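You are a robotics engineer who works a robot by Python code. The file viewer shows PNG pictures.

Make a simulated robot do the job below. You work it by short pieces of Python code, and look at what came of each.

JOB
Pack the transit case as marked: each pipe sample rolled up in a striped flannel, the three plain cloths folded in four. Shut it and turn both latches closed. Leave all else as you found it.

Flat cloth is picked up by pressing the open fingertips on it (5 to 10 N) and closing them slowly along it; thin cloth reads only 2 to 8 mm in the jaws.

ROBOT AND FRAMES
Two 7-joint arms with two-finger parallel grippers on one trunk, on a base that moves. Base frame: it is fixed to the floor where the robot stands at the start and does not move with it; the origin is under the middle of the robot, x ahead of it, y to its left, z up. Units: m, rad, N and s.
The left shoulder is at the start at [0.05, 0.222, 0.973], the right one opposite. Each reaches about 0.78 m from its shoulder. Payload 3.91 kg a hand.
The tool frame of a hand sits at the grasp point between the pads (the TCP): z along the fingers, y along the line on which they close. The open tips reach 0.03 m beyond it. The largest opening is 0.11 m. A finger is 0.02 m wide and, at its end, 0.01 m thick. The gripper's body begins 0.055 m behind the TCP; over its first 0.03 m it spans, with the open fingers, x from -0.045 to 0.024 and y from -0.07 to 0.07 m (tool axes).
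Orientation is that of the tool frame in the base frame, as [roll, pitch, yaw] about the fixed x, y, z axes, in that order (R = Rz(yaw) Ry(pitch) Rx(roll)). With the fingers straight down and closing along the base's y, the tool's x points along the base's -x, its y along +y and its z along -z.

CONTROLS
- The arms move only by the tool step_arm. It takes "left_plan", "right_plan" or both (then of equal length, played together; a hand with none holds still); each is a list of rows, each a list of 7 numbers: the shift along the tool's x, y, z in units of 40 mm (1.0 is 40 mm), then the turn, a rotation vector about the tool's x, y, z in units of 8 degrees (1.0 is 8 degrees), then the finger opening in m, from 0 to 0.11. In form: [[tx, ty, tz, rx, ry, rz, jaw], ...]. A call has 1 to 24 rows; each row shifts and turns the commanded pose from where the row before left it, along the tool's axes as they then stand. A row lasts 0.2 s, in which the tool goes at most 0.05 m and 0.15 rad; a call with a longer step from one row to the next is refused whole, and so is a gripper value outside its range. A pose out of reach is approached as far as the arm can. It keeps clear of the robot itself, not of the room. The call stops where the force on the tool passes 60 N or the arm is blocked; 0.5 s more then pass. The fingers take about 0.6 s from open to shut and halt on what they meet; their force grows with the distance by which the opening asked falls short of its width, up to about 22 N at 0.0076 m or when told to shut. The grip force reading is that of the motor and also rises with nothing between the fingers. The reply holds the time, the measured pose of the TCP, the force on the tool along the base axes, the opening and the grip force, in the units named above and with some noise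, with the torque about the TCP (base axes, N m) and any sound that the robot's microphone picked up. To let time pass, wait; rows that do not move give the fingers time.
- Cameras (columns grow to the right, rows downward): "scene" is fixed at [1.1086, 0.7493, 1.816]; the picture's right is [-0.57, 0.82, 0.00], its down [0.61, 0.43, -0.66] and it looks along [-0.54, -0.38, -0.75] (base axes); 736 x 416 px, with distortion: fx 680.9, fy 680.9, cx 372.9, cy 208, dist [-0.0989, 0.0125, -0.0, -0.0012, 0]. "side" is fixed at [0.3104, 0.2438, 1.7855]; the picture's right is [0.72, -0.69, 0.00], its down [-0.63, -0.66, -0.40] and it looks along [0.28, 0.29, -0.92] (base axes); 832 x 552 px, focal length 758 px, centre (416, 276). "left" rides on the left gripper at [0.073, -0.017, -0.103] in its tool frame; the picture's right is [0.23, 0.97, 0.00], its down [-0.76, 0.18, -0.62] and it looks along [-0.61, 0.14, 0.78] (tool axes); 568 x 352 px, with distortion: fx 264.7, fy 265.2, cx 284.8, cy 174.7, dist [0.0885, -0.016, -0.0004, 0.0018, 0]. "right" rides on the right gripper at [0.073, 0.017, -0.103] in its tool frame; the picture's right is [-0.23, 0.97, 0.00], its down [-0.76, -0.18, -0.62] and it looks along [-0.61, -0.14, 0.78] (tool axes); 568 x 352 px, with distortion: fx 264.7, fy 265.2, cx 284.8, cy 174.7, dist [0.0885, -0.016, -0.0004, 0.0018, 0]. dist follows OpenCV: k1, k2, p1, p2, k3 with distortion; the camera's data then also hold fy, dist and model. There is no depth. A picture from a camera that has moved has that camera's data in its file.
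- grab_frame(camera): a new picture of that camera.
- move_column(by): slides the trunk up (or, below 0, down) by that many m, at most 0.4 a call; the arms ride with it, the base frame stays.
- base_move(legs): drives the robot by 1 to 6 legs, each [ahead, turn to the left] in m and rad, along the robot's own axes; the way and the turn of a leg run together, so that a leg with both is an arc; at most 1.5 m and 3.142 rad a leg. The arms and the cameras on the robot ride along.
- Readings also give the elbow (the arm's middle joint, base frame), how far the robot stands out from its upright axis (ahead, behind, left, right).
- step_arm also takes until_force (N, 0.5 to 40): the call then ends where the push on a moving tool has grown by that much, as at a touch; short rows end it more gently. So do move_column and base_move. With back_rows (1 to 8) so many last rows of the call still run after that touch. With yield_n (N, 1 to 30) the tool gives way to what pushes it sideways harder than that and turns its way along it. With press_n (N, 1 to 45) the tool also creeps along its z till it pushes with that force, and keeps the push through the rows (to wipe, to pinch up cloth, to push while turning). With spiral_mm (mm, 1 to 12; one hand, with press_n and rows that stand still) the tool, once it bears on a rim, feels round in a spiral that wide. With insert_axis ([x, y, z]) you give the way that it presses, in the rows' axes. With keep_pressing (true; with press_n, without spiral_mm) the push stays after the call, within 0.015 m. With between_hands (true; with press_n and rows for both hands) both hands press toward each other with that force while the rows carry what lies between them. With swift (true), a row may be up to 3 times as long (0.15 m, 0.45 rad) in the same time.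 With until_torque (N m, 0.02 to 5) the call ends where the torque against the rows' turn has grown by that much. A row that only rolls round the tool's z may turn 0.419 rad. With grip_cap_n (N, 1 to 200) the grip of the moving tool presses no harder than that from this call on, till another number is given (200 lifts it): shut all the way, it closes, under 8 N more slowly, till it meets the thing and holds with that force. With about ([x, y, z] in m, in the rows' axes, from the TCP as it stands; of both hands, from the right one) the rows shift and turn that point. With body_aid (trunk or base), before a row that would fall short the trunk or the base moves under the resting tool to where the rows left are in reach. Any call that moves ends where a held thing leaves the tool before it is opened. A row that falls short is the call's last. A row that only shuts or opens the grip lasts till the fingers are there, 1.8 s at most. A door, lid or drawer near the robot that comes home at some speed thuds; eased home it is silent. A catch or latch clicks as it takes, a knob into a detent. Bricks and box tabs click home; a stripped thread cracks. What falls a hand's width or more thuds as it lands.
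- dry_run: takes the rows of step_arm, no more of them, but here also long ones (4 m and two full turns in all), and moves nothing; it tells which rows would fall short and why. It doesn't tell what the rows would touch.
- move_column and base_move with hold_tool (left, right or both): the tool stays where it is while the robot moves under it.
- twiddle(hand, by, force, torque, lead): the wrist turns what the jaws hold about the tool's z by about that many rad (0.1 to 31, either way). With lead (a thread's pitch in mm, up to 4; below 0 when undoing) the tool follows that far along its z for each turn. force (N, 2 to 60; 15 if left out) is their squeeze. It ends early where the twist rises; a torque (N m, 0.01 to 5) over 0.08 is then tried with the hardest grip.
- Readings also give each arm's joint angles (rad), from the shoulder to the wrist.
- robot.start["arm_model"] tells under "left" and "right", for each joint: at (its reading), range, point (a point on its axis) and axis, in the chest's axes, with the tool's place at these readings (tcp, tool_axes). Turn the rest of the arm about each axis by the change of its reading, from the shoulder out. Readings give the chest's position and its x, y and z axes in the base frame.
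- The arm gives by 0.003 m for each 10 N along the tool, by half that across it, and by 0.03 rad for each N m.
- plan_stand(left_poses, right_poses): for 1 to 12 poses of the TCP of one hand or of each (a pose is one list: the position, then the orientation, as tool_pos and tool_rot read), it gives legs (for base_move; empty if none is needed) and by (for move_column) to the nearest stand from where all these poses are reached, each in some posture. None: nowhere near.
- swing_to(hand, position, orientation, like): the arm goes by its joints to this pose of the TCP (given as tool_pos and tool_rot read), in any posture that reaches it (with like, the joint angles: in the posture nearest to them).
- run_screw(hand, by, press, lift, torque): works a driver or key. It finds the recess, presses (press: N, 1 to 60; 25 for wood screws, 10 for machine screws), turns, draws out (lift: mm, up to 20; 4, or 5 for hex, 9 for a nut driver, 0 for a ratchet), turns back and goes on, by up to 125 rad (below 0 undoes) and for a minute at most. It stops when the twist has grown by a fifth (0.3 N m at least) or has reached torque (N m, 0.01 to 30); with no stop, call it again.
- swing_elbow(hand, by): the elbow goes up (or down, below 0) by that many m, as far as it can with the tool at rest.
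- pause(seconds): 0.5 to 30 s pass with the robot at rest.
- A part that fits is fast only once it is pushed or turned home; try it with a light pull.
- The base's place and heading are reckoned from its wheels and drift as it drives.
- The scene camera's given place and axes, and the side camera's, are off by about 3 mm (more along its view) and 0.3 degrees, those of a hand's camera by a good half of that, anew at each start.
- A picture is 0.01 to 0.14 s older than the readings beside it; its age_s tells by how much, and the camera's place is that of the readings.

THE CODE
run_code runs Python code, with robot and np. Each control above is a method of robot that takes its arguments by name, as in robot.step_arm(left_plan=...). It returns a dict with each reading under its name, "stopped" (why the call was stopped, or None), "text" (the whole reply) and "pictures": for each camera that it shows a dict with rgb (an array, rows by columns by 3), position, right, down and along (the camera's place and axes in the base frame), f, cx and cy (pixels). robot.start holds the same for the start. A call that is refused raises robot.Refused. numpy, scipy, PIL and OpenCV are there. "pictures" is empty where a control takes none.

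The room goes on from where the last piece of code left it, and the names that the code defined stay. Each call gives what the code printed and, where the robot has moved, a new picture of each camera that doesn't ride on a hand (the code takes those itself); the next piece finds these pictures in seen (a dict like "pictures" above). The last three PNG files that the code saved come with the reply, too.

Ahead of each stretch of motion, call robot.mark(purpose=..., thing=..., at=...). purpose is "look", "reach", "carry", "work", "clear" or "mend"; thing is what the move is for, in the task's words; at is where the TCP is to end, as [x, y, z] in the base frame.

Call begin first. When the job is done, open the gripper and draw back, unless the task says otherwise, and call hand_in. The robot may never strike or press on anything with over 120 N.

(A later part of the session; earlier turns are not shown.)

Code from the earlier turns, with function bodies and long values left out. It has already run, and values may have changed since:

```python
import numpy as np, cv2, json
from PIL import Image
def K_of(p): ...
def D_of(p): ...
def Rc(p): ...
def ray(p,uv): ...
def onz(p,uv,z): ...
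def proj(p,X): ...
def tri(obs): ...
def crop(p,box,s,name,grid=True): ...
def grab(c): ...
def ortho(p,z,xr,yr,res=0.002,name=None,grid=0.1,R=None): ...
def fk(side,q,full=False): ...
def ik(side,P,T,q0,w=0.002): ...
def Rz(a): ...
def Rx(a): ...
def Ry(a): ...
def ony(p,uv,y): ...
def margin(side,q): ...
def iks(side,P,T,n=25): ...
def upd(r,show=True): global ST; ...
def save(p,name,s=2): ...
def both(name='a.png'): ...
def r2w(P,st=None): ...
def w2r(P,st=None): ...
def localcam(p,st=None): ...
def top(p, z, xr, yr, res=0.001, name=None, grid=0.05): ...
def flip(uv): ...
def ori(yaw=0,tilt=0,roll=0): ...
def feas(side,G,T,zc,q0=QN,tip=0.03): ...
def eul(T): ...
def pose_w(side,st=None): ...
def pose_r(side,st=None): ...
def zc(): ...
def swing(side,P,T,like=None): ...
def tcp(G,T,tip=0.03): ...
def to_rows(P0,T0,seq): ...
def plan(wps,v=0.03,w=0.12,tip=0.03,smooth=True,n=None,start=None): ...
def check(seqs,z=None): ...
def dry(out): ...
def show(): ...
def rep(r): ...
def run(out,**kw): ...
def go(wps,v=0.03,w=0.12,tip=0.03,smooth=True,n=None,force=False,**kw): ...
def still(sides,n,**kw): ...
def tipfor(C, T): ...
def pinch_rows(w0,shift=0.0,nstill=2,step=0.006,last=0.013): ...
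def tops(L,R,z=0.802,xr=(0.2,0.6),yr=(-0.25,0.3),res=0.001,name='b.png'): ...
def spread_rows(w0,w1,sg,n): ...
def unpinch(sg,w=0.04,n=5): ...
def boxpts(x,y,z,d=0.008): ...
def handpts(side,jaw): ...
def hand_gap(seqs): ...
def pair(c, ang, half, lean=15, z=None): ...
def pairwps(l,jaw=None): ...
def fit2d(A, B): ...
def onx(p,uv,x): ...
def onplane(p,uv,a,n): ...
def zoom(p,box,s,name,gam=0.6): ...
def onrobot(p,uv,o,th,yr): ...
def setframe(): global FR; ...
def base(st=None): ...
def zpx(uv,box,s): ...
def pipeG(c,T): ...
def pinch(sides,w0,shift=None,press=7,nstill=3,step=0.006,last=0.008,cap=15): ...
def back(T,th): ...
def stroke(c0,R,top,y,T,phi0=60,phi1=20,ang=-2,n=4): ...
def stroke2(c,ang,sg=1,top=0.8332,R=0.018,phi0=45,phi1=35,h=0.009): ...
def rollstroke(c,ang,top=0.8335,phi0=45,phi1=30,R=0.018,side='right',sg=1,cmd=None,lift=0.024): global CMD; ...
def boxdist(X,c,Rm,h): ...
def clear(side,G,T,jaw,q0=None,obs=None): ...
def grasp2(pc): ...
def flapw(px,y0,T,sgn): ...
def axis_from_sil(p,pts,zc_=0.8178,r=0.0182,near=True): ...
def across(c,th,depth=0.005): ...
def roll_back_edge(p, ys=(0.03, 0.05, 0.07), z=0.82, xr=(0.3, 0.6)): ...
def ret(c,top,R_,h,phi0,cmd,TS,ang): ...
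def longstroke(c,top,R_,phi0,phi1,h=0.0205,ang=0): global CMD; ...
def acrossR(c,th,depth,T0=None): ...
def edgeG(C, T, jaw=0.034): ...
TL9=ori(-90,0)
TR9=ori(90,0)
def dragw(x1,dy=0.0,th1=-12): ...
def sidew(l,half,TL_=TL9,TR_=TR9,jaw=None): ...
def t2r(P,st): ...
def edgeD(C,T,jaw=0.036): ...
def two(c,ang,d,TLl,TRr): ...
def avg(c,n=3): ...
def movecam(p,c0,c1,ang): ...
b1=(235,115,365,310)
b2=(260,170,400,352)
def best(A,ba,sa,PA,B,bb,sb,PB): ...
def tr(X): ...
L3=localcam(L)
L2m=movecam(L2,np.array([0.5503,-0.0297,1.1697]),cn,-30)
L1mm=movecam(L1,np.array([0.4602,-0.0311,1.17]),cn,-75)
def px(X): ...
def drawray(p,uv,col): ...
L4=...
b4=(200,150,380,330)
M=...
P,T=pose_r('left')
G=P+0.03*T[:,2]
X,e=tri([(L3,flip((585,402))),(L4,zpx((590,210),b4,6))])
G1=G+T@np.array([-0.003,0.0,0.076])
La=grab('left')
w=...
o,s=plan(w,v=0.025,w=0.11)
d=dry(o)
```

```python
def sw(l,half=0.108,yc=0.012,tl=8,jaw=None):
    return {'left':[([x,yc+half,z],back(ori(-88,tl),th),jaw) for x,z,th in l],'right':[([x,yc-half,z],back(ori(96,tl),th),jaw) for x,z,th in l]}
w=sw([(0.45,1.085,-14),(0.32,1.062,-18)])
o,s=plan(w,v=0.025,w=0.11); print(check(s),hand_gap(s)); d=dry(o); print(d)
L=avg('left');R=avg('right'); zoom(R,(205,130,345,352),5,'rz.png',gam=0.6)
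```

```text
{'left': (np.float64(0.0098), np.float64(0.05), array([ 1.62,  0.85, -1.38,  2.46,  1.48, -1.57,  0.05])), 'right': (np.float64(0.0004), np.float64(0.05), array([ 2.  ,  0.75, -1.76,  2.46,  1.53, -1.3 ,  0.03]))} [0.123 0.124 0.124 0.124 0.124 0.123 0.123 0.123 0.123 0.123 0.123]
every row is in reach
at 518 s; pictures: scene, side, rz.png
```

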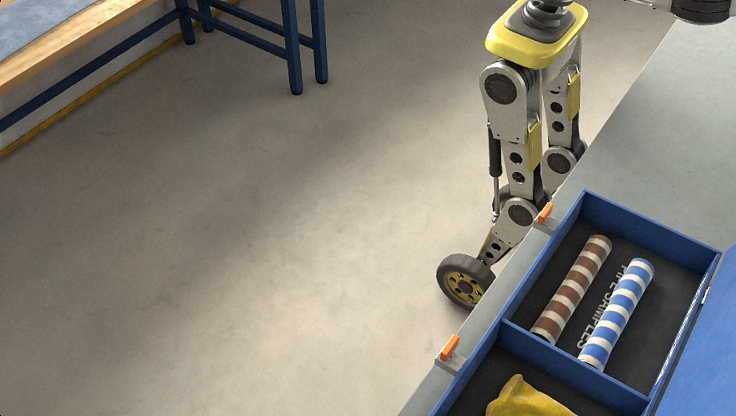

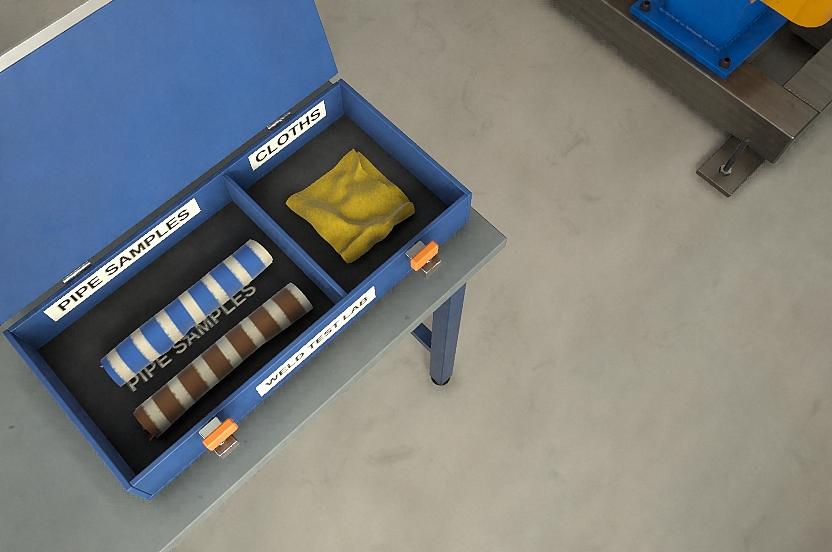

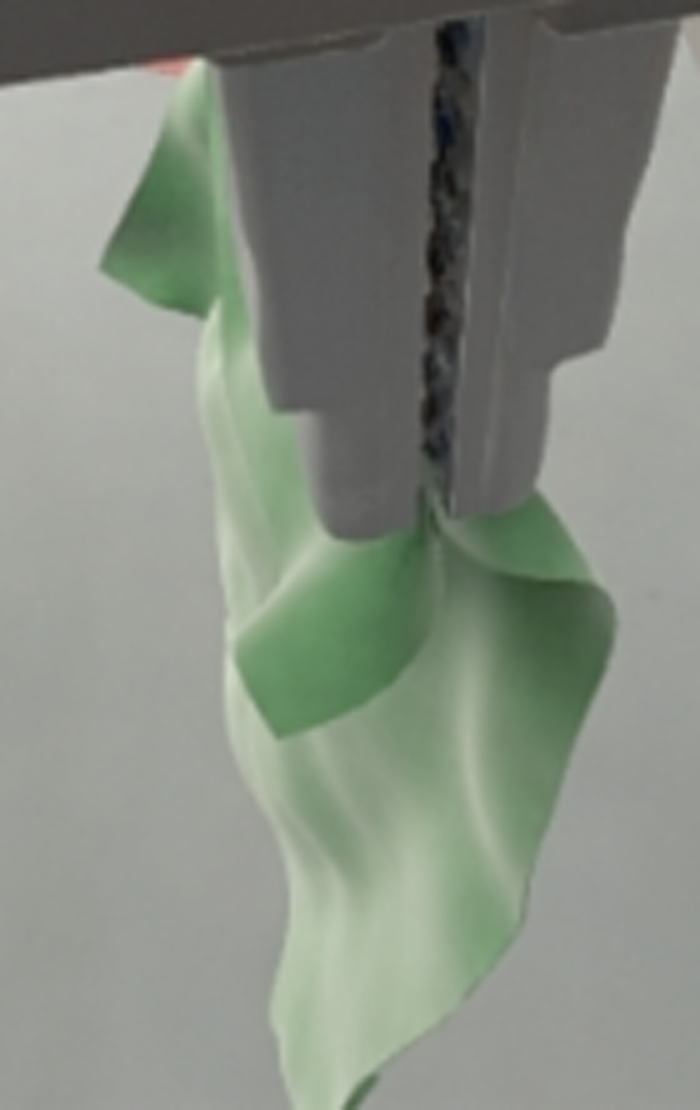

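```python
w=sw([(0.45,1.085,-11),(0.335,1.066,-8),(0.345,1.035,-8),(0.42,0.985,-8),(0.50,0.925,-8),(0.555,0.885,-8)],half=0.108)
o,s=plan(w,v=0.024,w=0.11); print(check(s),len(o['left'])); d=dry(o); print(d)
if 'every row' in d:
    robot.mark(purpose='work',thing='green cloth, first fold',at=r2w([0.555,0.12,0.915]).tolist())
    r=run(o)
    L,R=both('now.png'); tops(L,R,z=0.802,xr=(0.3,0.62),yr=(-0.18,0.2),res=0.0006)
```

```text
{'left': (np.float64(0.0), np.float64(0.19), array([ 1.32,  0.48, -1.56,  1.28,  1.38, -1.2 , -0.73])), 'right': (np.float64(0.0), np.float64(0.24), array([ 1.5 ,  0.39, -1.88,  1.23,  1.62, -1.05, -0.84]))} 23
every row is in reach
t 523.2 stopped None zc 1.221 ["left joints allow a turn about the tool's z of: [2.269, -3.84]", "right joints allow a turn about the tool's z of: [3.84, -2.094]"]
   left tip [0.5547 0.1188 0.8851] z-axis [ 0.15 -0.14 -0.98] y-axis [0.99 0.04 0.14] F [-0.4 -1.1  0.1] jaw 0.0022 13.6 q [ 1.32  0.48 -1.57  1.28  1.38 -1.19 -0.72]
   right tip [ 0.5545 -0.0958  0.8851] z-axis [ 0.12  0.14 -0.98] y-axis [-0.99 -0.1  -0.14] F [ 0.2 -1.7 -2.4] jaw 0.0019 13.2 q [ 1.5   0.39 -1.87  1.23  1.62 -1.05 -0.84]
at 523 s; pictures: scene, side, now.png, b.png
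```

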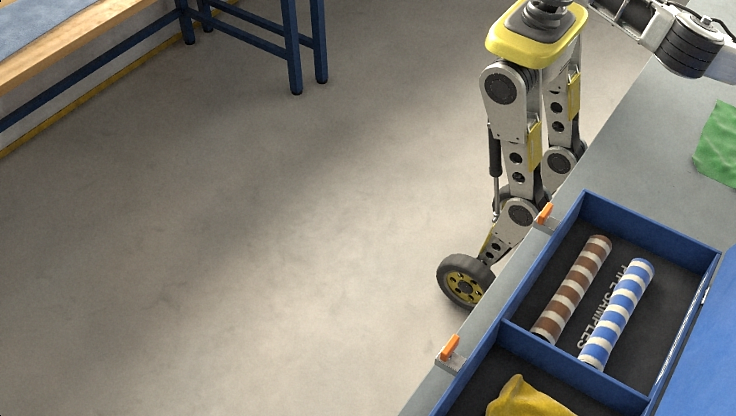

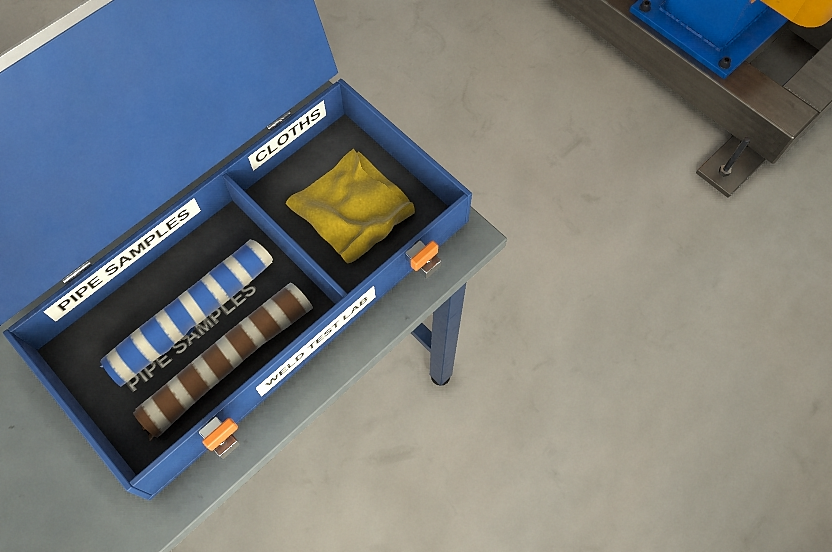

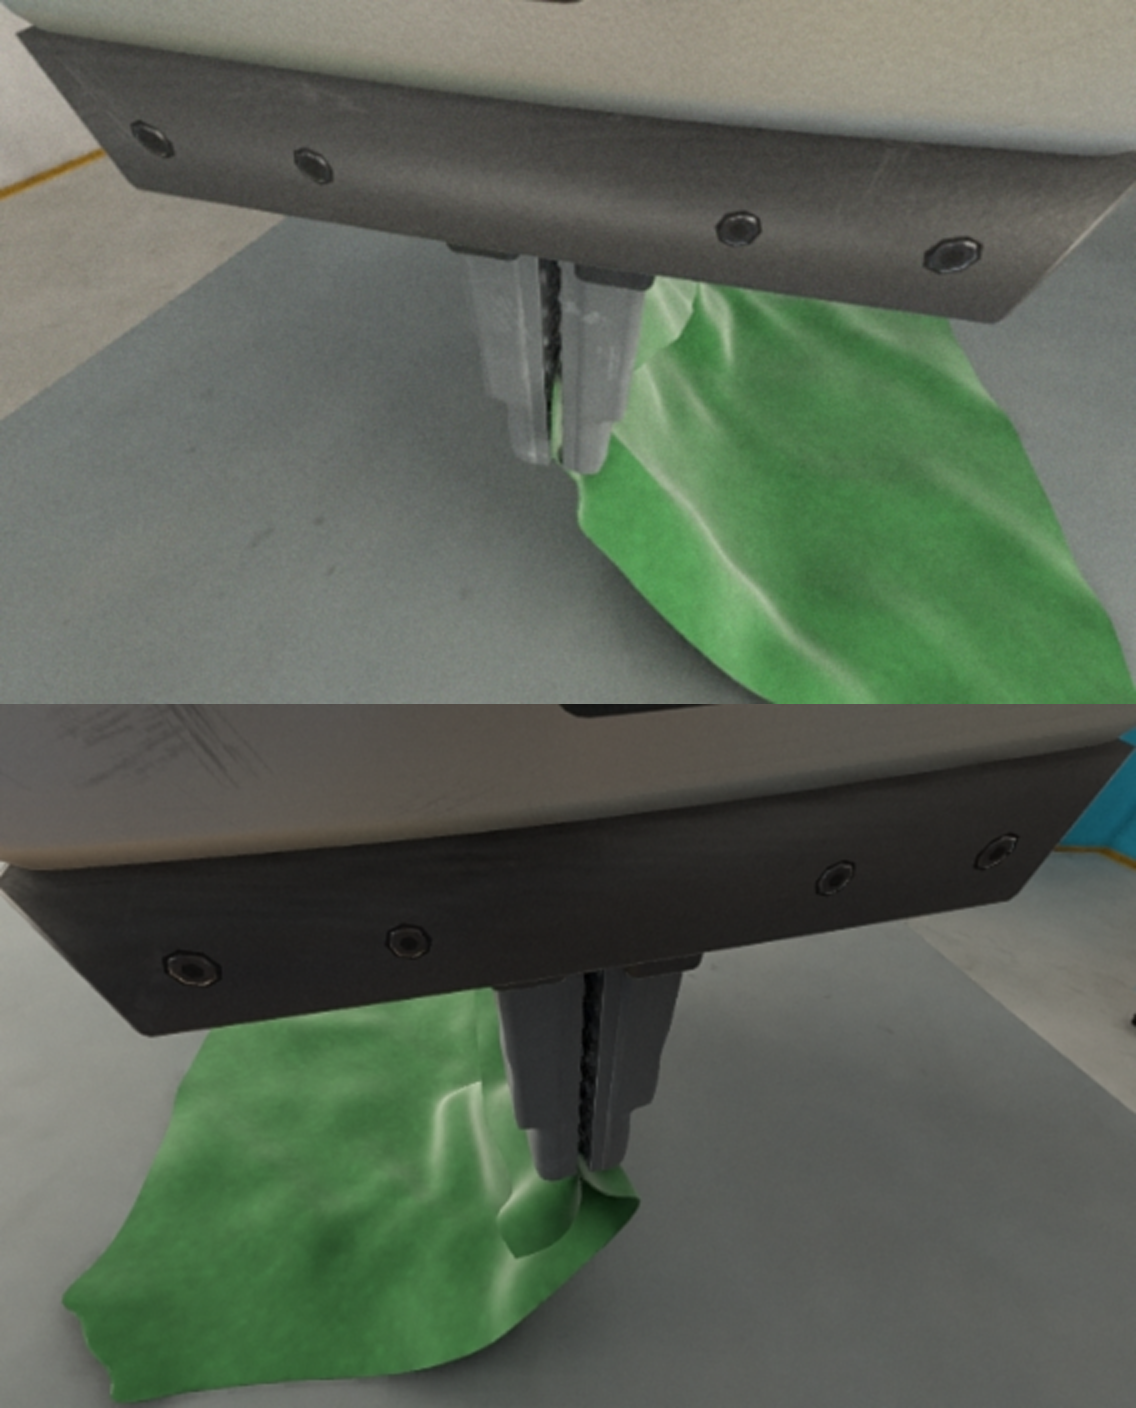

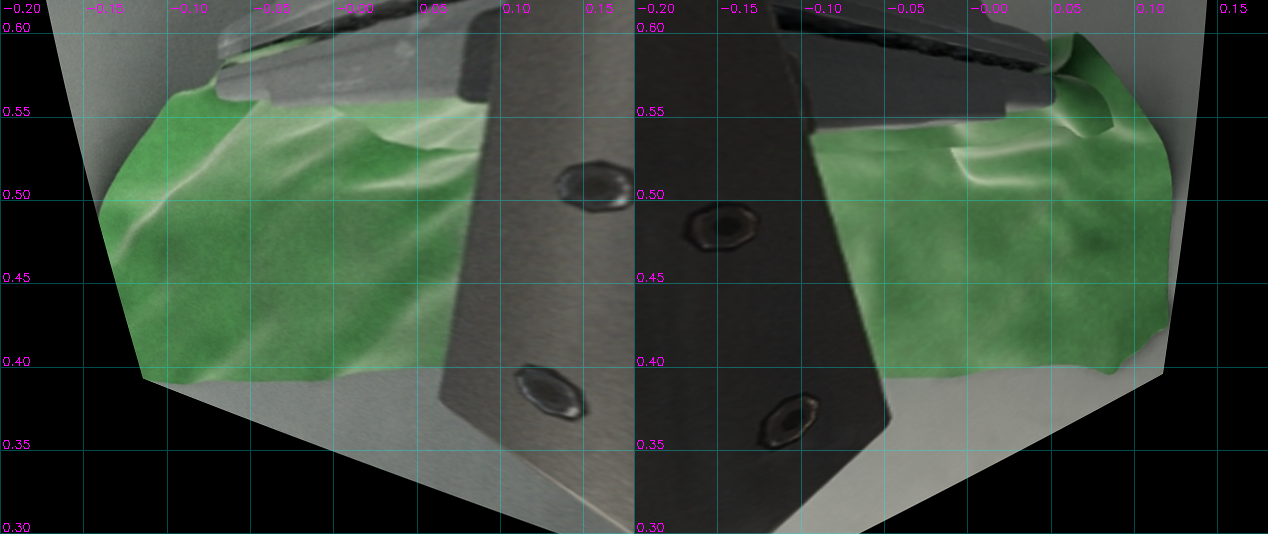

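```python
w=sw([(0.52,0.886,-6),(0.47,0.868,-4),(0.428,0.838,-2)],half=0.110,yc=0.009,tl=5)
r=go(w,v=0.018,w=0.1)
L,R=both('now.png'); tops(L,R,z=0.804,xr=(0.33,0.58),yr=(-0.16,0.18),res=0.0005)
```

```text
t 525.5 stopped None zc 1.218 ["left joints allow a turn about the tool's z of: [2.618, -3.491]", "right joints allow a turn about the tool's z of: [3.491, -2.443]"]
   left tip [0.4281 0.1197 0.8373] z-axis [ 0.04 -0.09 -1.  ] y-axis [1.   0.04 0.03] F [ 0.4 -1.3  1.4] jaw 0.0022 13.8 q [ 1.25  0.64 -1.69  1.72  1.26 -1.22 -0.39]
   right tip [ 0.4291 -0.1016  0.8374] z-axis [ 0.03  0.09 -1.  ] y-axis [-0.99 -0.11 -0.04] F [ 2.5 -2.3 -0.2] jaw 0.0019 13.0 q [ 1.51  0.51 -2.04  1.69  1.45 -1.   -0.46]
at 526 s; pictures: scene, side, now.png, b.png
```

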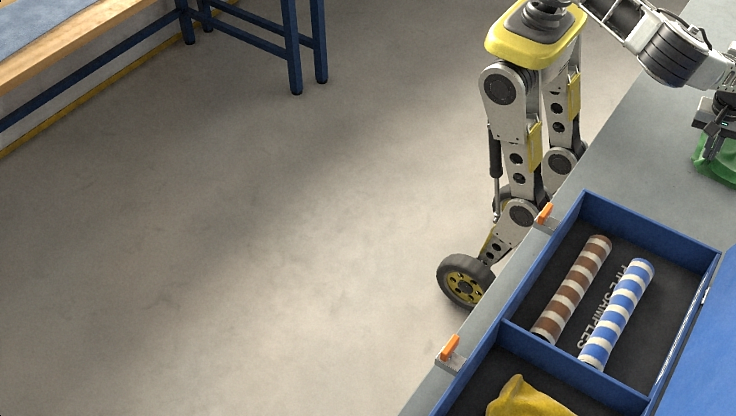

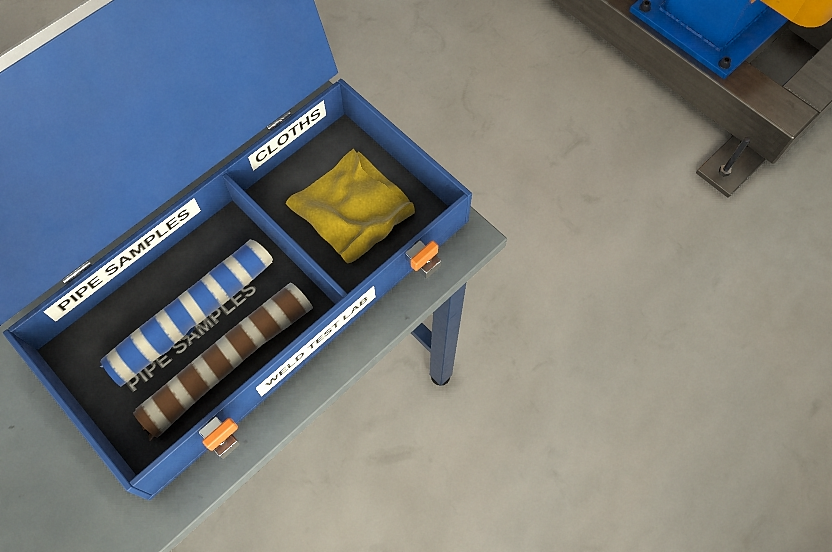

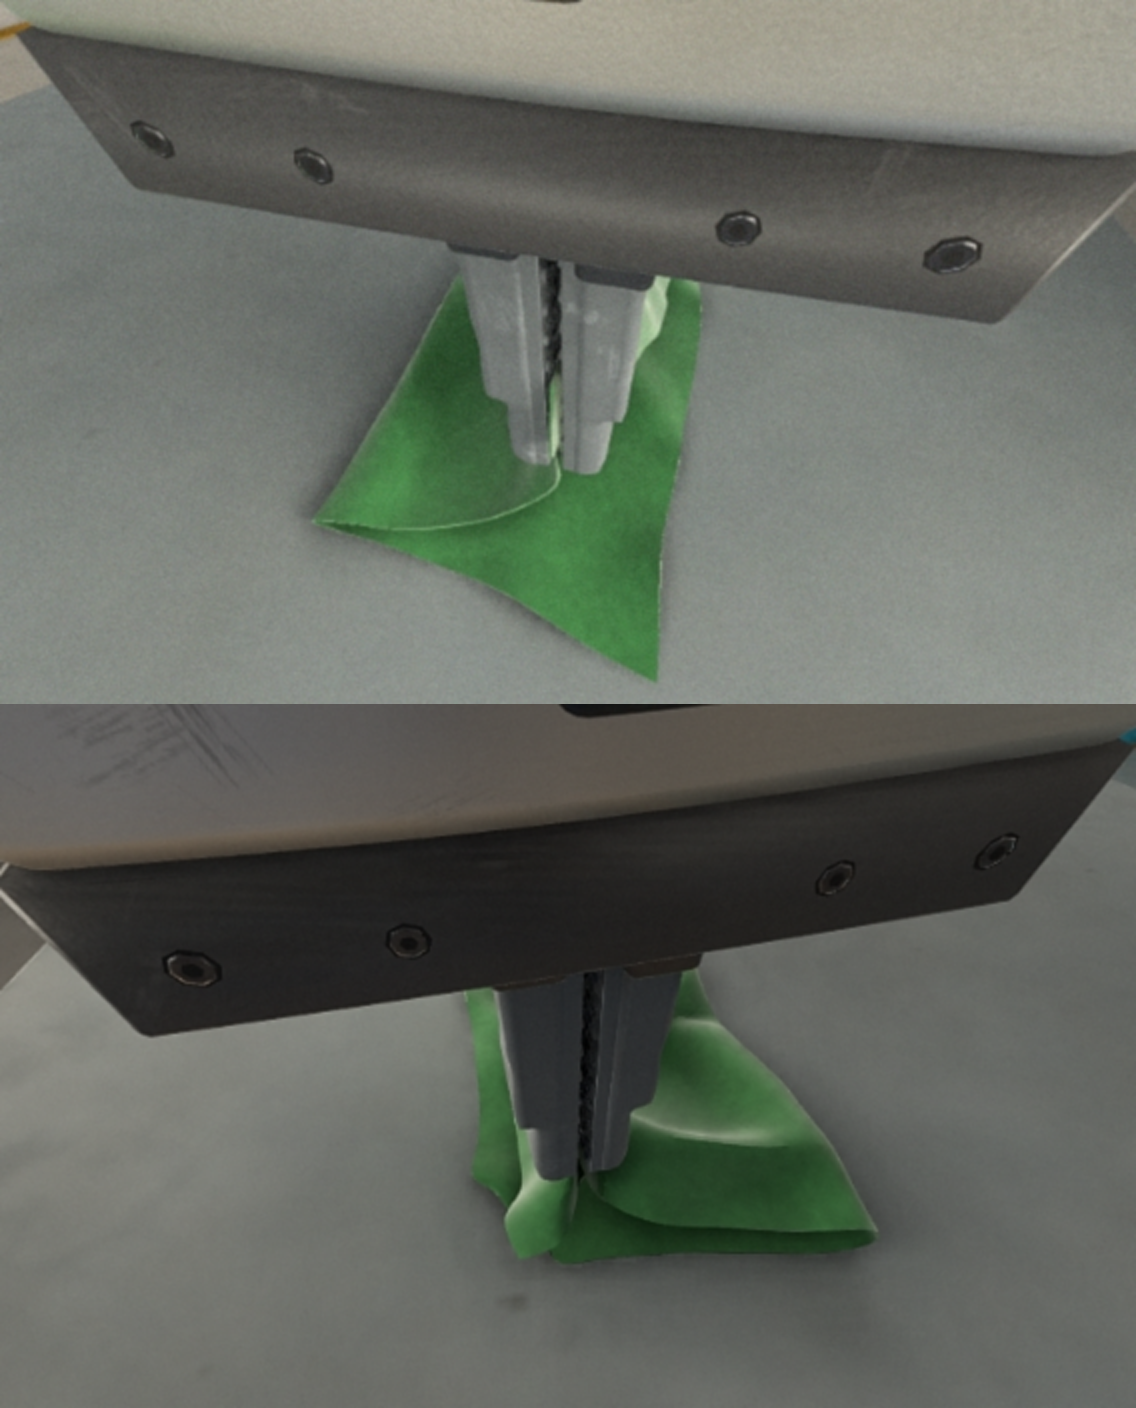

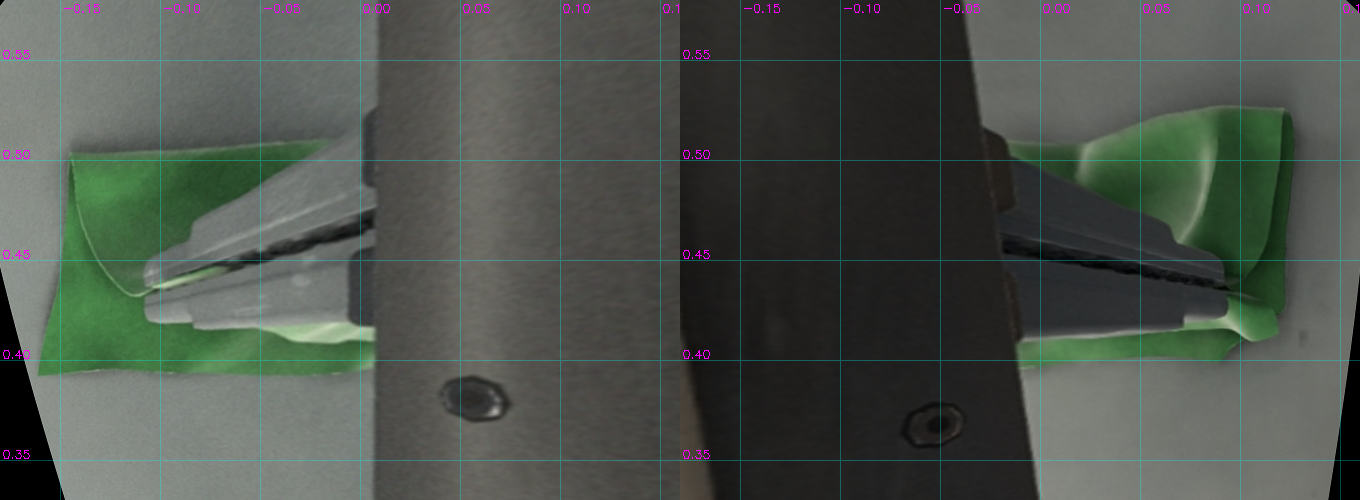

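```python
def sw2(l,yl=0.12,yr=-0.101,tl=5,jaw=None):
    return {'left':[([xl,yl,z],back(ori(-88,tl),th),jaw) for xl,xr,z,th in l],'right':[([xr,yr,z],back(ori(94,tl),th),jaw) for xl,xr,z,th in l]}
w=sw2([(0.47,0.48,0.868,-5),(0.53,0.55,0.868,-10),(0.585,0.61,0.835,-18),(0.598,0.626,0.812,-22)])
o,s=plan(w,v=0.02,w=0.1); print(check(s),len(o['left'])); d=dry(o); print(d)
for z in (1.22,1.16):
    sq={'left':[(np.array([x,0.125,0.81])-0.03*back(TL9,th)[:,2],back(TL9,th),0.04) for x,th in ((0.6,-22),(0.65,-28),(0.70,-35))],'right':[(np.array([x,-0.1,0.81])-0.03*back(TR9,th)[:,2],back(TR9,th),0.04) for x,th in ((0.6,-22),(0.65,-28),(0.70,-35))]}
    print(z,check(sq,z))
if 'every row' in d:
    robot.mark(purpose='mend',thing='green cloth',at=r2w([0.59,0.12,0.84]).tolist())
    r=run(o)
    L,R=both('now.png'); tops(L,R,z=0.803,xr=(0.36,0.70),yr=(-0.16,0.19),res=0.00055)
```

```text
{'left': (np.float64(0.0), np.float64(0.76), array([ 1.21,  0.4 , -1.67,  1.14,  1.09, -0.9 , -0.62])), 'right': (np.float64(0.0), np.float64(0.55), array([ 1.35,  0.22, -1.97,  0.9 ,  1.43, -0.76, -0.81]))} 12
every row is in reach
1.22 {'left': (np.float64(0.0), np.float64(0.41), array([ 1.18,  0.05, -1.68,  0.44,  1.1 , -0.64, -0.88])), 'right': (np.float64(0.0), np.float64(0.27), array([ 1.21, -0.07, -1.95,  0.31,  1.39, -0.59, -0.9 ]))}
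1.16 {'left': (np.float64(0.0), np.float64(0.6), array([ 1.3 ,  0.19, -1.69,  0.76,  1.04, -0.79, -0.73])), 'right': (np.float64(0.0), np.float64(0.49), array([ 1.4 ,  0.09, -2.  ,  0.7 ,  1.29, -0.7 , -0.66]))}
t 528.9 stopped None zc 1.22 ["left joints allow a turn about the tool's z of: [2.443, -4.538]", "right joints allow a turn about the tool's z of: [3.84, -2.094]"]
   left tip [0.5982 0.1192 0.8122] z-axis [ 0.38 -0.09 -0.92] y-axis [0.93 0.03 0.38] F [-2.4 -0.5  1.3] jaw 0.0022 12.6 q [ 1.21  0.39 -1.68  1.13  1.09 -0.89 -0.62]
   right tip [ 0.6257 -0.101   0.8119] z-axis [ 0.37  0.09 -0.93] y-axis [-0.92 -0.08 -0.37] F [ 0.1 -3.4 -2.3] jaw 0.0019 12.9 q [ 1.34  0.22 -1.95  0.89  1.41 -0.76 -0.82]
at 529 s; pictures: scene, side, now.png, b.png
```

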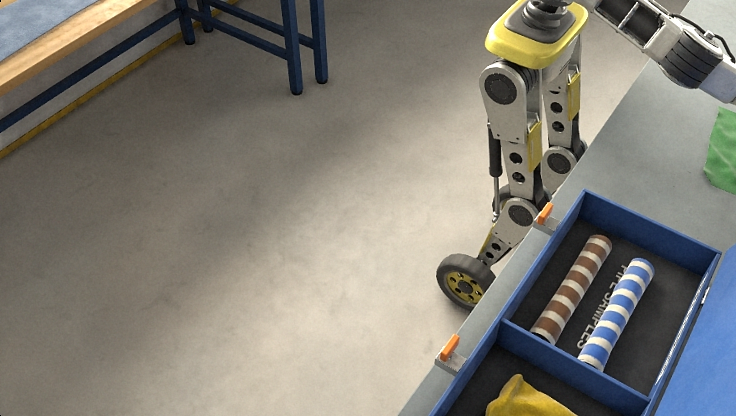

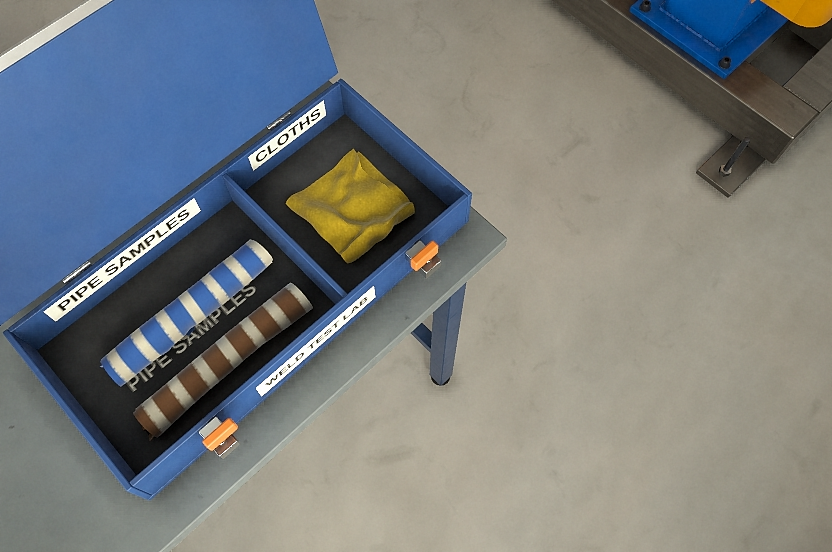

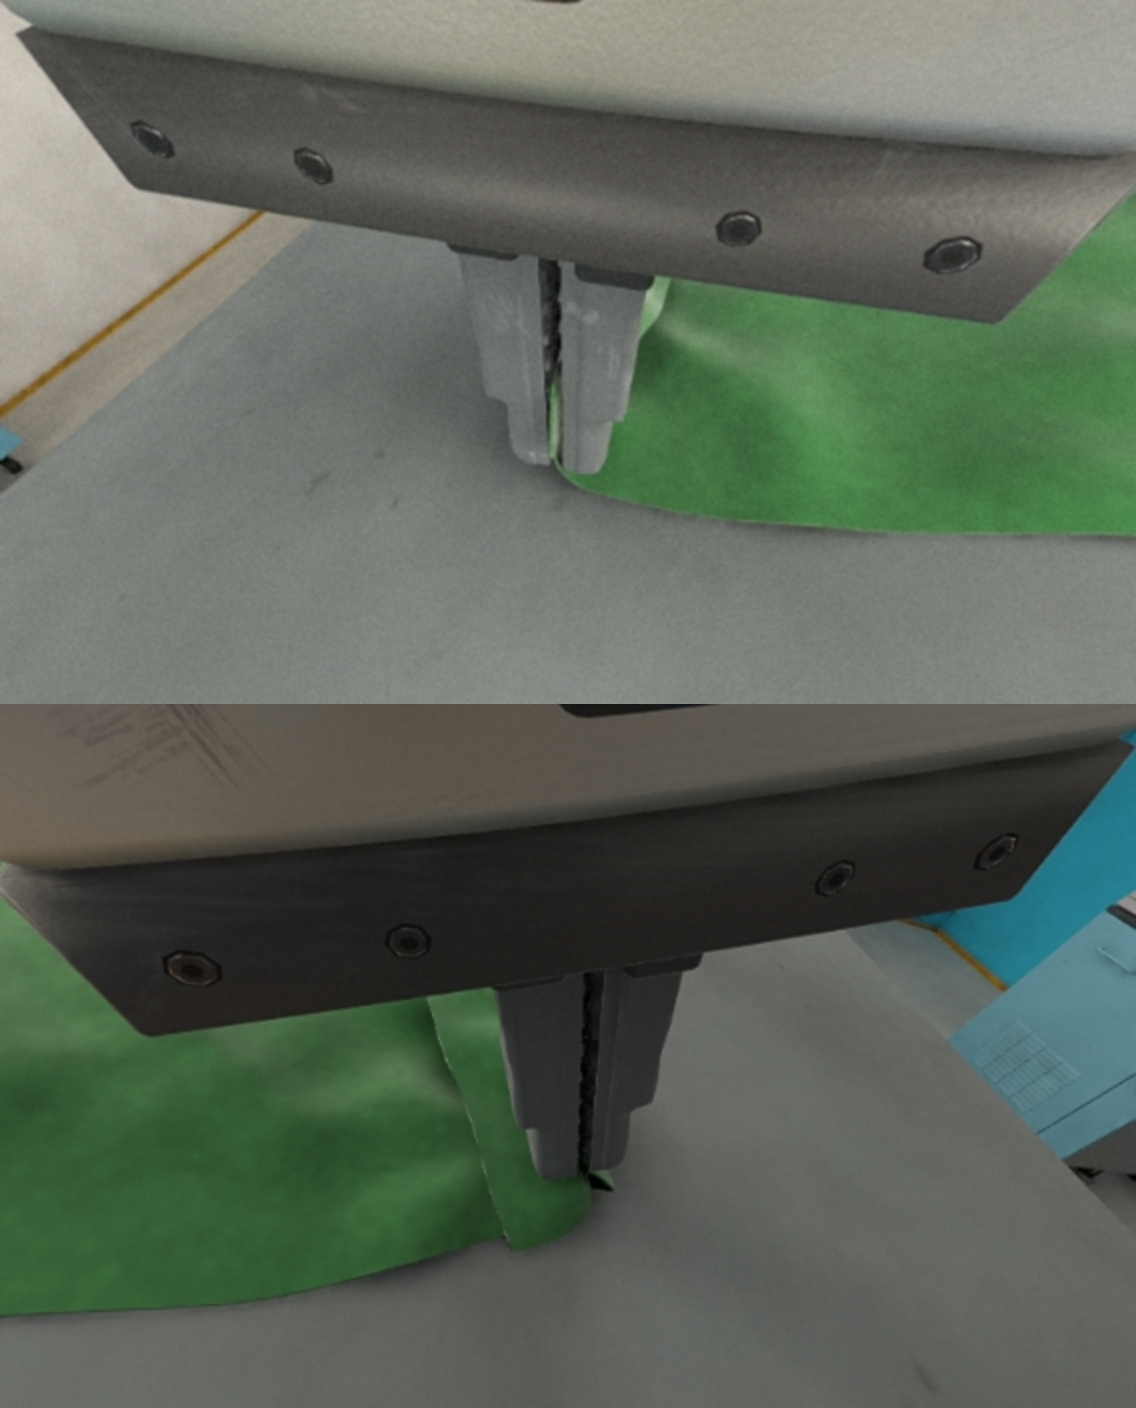

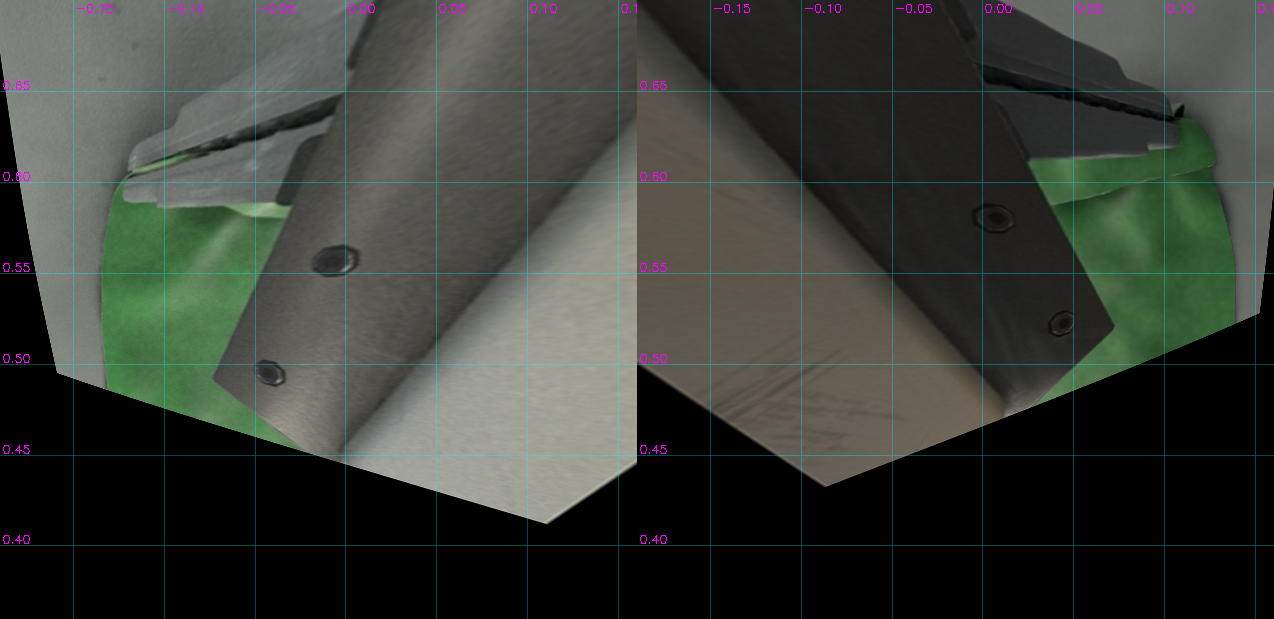

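```python
def pl(T9,x,y,z,th,j): 
    T=back(T9,th); return (edgeD([x,y,z],T,j),T,j)
robot.mark(purpose='mend',thing='green cloth corner',at=r2w([0.70,0.11,0.85]).tolist())
o,s=plan({'left':[pl(TL9,0.580,0.115,0.806,-22,0.02),pl(TL9,0.582,0.113,0.8032,-22,0.035),pl(TL9,0.63,0.110,0.803,-26,0.04),pl(TL9,0.69,0.112,0.803,-33,0.04),pl(TL9,0.685,0.125,0.83,-33,0.04)]},v=0.014,w=0.1)
print(check(s),len(o['left'])); d=dry(o); print(d)
if 'every row' in d:
    r=run(o)
    L,R=both('now.png'); tops(L,R,z=0.803,xr=(0.45,0.76),yr=(-0.16,0.19),res=0.00055)
```

```text
{'left': (np.float64(0.0084), np.float64(0.05), array([ 1.23, -0.13, -1.52,  0.08,  1.26, -0.7 , -1.23]))} 12
left hand would fall short: row 8, 9 (row 8: the arm is stretched; short by 0.005 m and 0.0 rad; another posture of the arm reaches the last pose; with body_aid the robot looks for a place from which the rows are in reach)
at 529 s; pictures: scene, side
```

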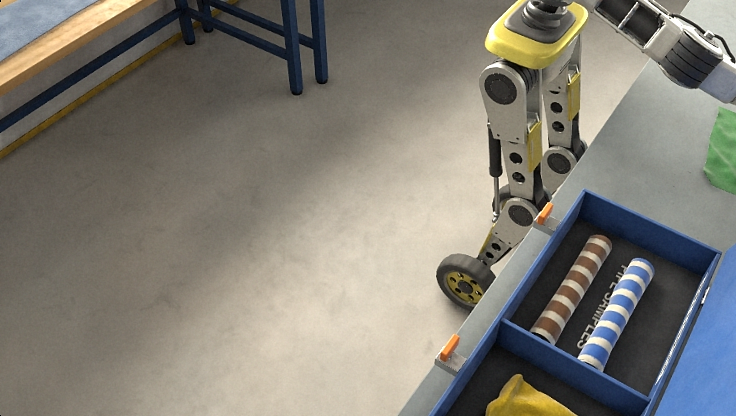

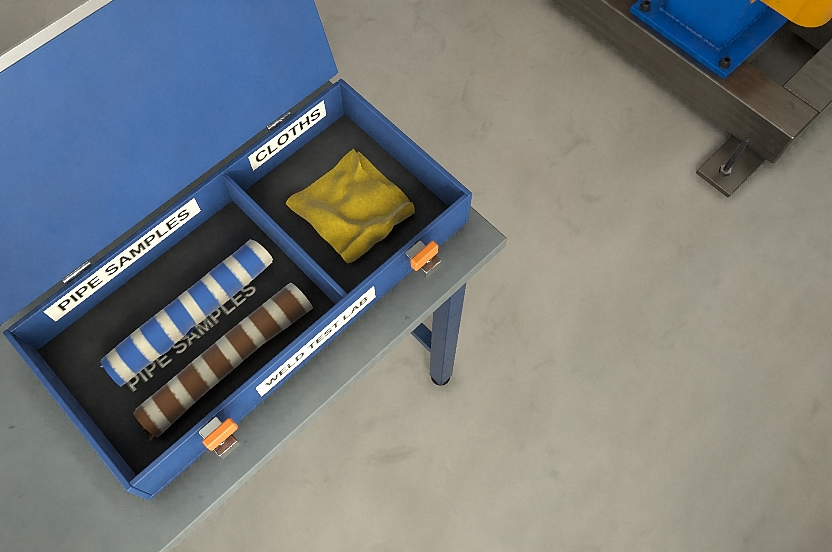

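```python
r=rep(robot.move_column(by=-0.07,hold_tool='both'))
o,s=plan({'left':[pl(TL9,0.580,0.115,0.806,-22,0.02),pl(TL9,0.582,0.113,0.8032,-22,0.03),pl(TL9,0.63,0.110,0.803,-26,0.03),pl(TL9,0.688,0.112,0.803,-33,0.03),pl(TL9,0.68,0.125,0.83,-33,0.03)]},v=0.014,w=0.1)
print(check(s),len(o['left'])); d=dry(o); print(d)
if 'every row' in d:
    r=run(o)
    L,R=both('now.png'); tops(L,R,z=0.803,xr=(0.45,0.76),yr=(-0.16,0.19),res=0.00055)
```

```text
t 530.5 stopped None zc 1.151 
   left tip [0.5978 0.1191 0.8133] z-axis [ 0.38 -0.09 -0.92] y-axis [0.93 0.03 0.37] F [-1.5  0.4  0.1] jaw 0.0022 13.2 q [ 1.33  0.46 -1.65  1.29  1.14 -1.03 -0.6 ]
   right tip [ 0.6255 -0.1012  0.8126] z-axis [ 0.37  0.09 -0.93] y-axis [-0.93 -0.07 -0.37] F [ 0.  -3.  -1.6] jaw 0.0019 13.1 q [ 1.49  0.3  -1.94  1.08  1.44 -0.87 -0.76]
{'left': (np.float64(0.0), np.float64(0.51), array([ 1.37,  0.23, -1.65,  0.82,  1.1 , -0.9 , -0.78]))} 12
every row is in reach
t 533.6 stopped None zc 1.151 ["left joints allow a turn about the tool's z of: [2.269, -4.014]"]
   left tip [0.7005 0.1257 0.8419] z-axis [ 0.54 -0.   -0.84] y-axis [0.84 0.   0.54] F [-0.6 -2.1  0.2] jaw 0.0302 0.0 q [ 1.35  0.22 -1.6   0.82  1.07 -0.92 -0.79]
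   right tip [ 0.6256 -0.1011  0.8118] z-axis [ 0.36  0.09 -0.93] y-axis [-0.93 -0.07 -0.37] F [-0.3 -3.7  0.1] jaw 0.0019 13.2 q [ 1.49  0.3  -1.94  1.08  1.44 -0.87 -0.76]
at 534 s; pictures: scene, side, now.png, b.png
```

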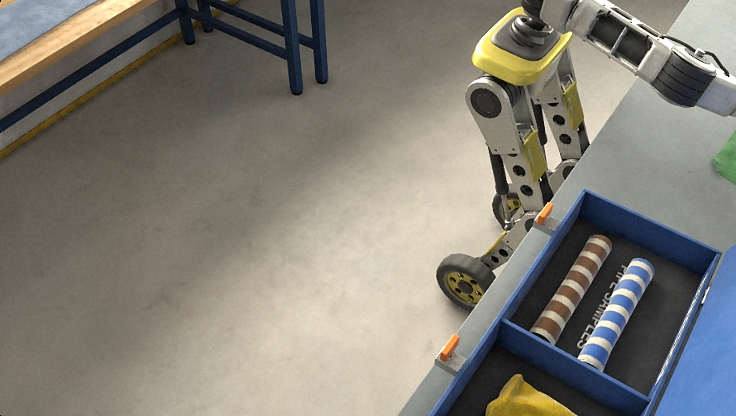

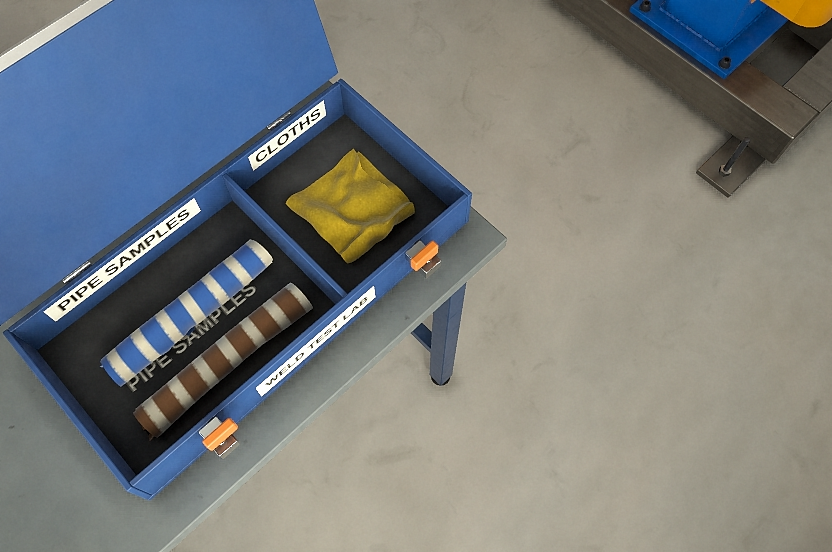

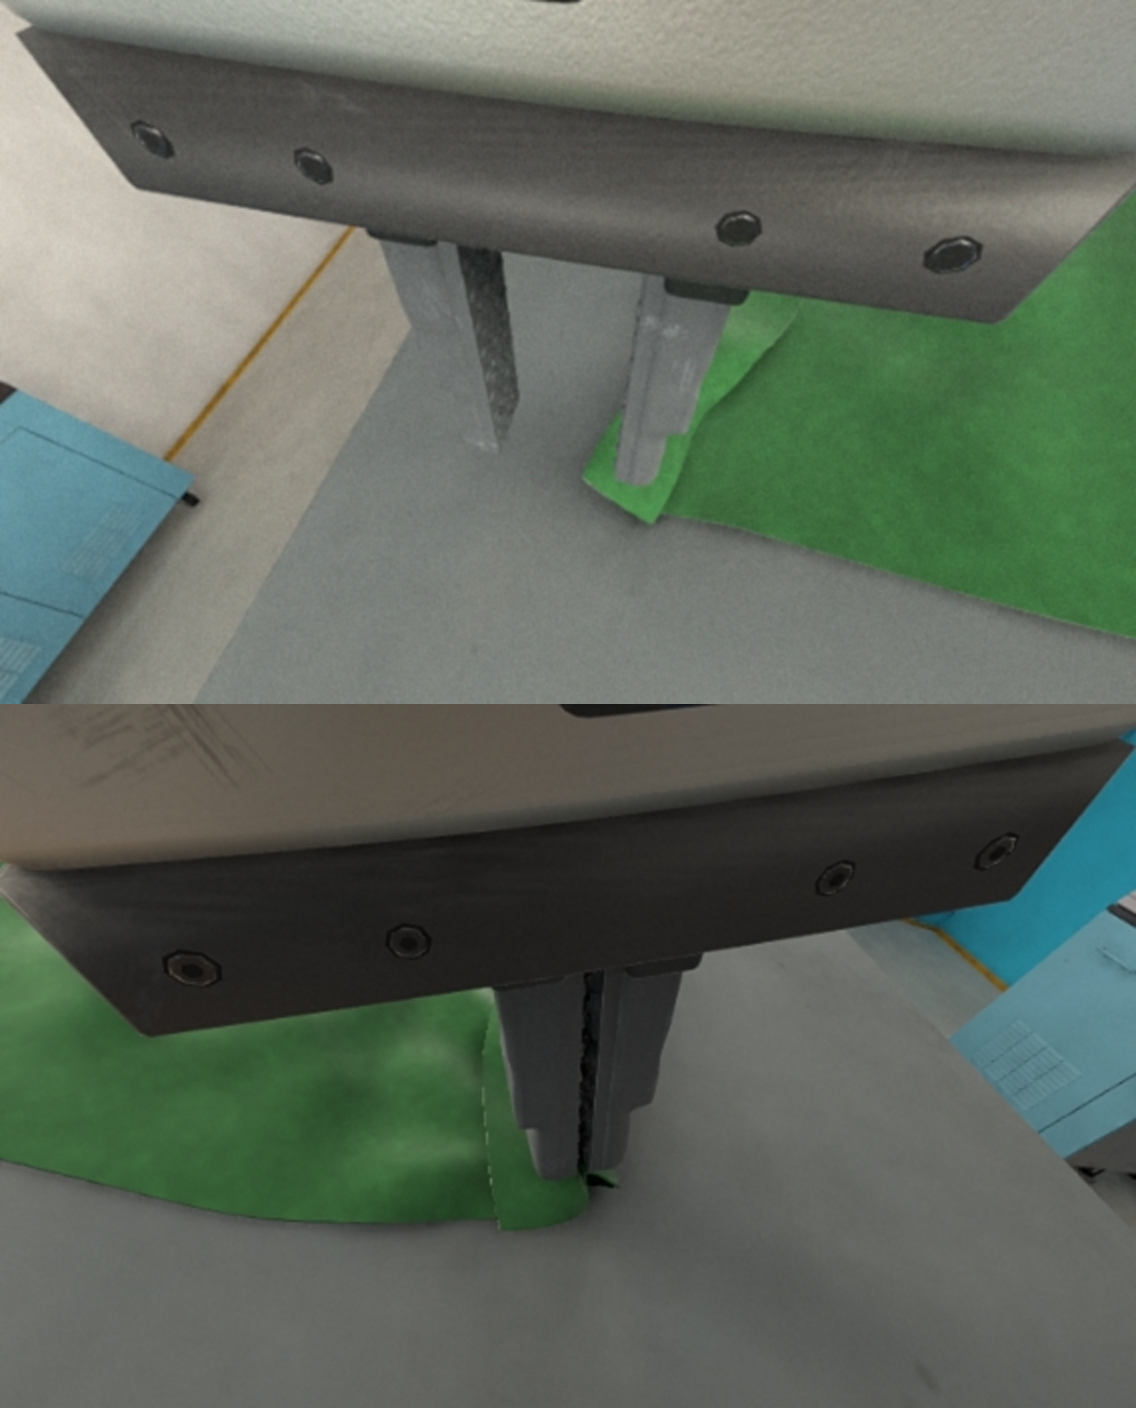

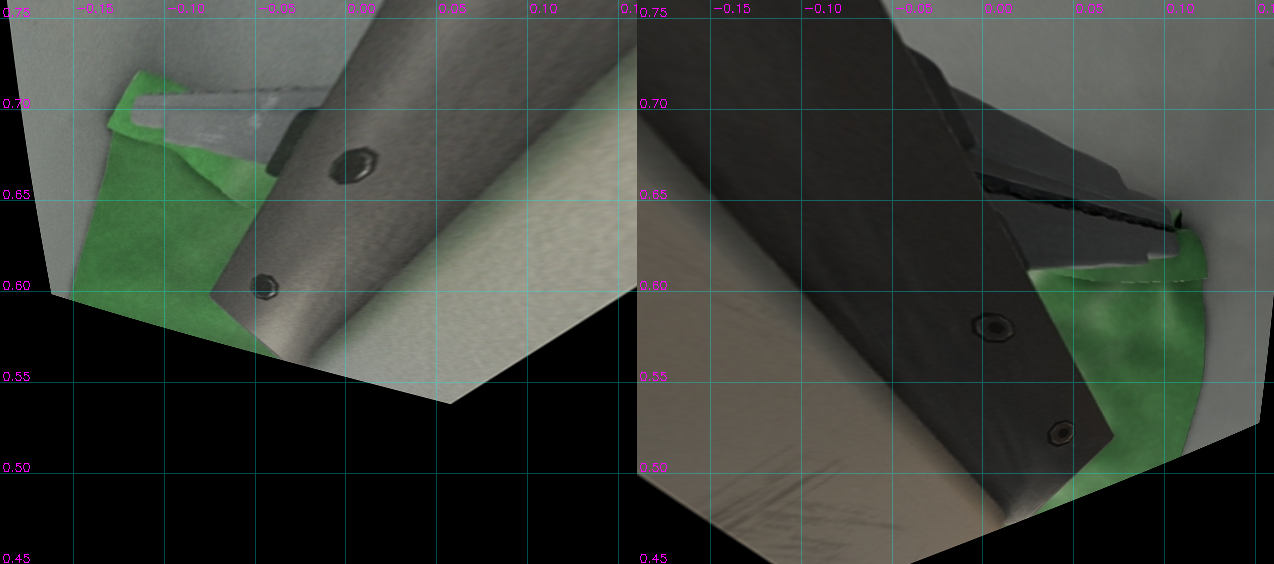

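```python
robot.mark(purpose='mend',thing='green cloth',at=r2w([0.5,0.15,0.89]).tolist())
P,T=pose_r('right'); G=P+0.03*T[:,2]; Pl,Tl=pose_r('left'); Gl=Pl+0.03*Tl[:,2]
w={'left':[(Gl+[-0.015,0.005,0.012],Tl,0.03),([0.64,0.15,0.875],back(TL9,-25),0.034),([0.52,0.165,0.87],back(TL9,-15),0.034)],
   'right':[(G+[0.0,0,0.004],T,0.02),([0.605,-0.10,0.855],back(TR9,-20),0.034),([0.48,-0.085,0.87],back(TR9,-15),0.034)]}
o,s=plan(w,v=0.022,w=0.1); 
# fingers open before the right hand rises
o={'left':[[0,0,0,0,0,0,0.03]]+o['left'],'right':[[0,0,0,0,0,0,0.016]]+[r_[:6]+[max(r_[6],0.018)] for r_ in o['right']]}
print(check(s),len(o['left'])); r=run(o)
L,R=both('now.png'); tops(L,R,z=0.802,xr=(0.4,0.76),yr=(-0.18,0.24),res=0.0006)
```

```text
{'left': (np.float64(0.0), np.float64(0.69), array([ 1.43,  0.68, -1.61,  1.67,  1.23, -1.32, -0.53])), 'right': (np.float64(0.0), np.float64(0.58), array([ 1.72,  0.45, -1.99,  1.76,  1.37, -1.14, -0.2 ]))} 11
t 536.5 stopped None zc 1.151 ["left joints allow a turn about the tool's z of: [2.443, -3.665]", "right joints allow a turn about the tool's z of: [3.316, -2.793]"]
   left tip [0.5201 0.1651 0.8698] z-axis [ 0.26 -0.   -0.96] y-axis [ 0.96 -0.01  0.26] F [ 0.9 -1.1  0.6] jaw 0.0333 0.1 q [ 1.47  0.68 -1.66  1.67  1.24 -1.29 -0.52]
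   right tip [ 0.4801 -0.0848  0.8702] z-axis [ 0.26  0.   -0.96] y-axis [-0.96  0.   -0.26] F [ 1.2 -0.9 -1. ] jaw 0.0339 0.1 q [ 1.74  0.45 -2.    1.77  1.37 -1.12 -0.19]
at 536 s; pictures: scene, side, now.png, b.png
```

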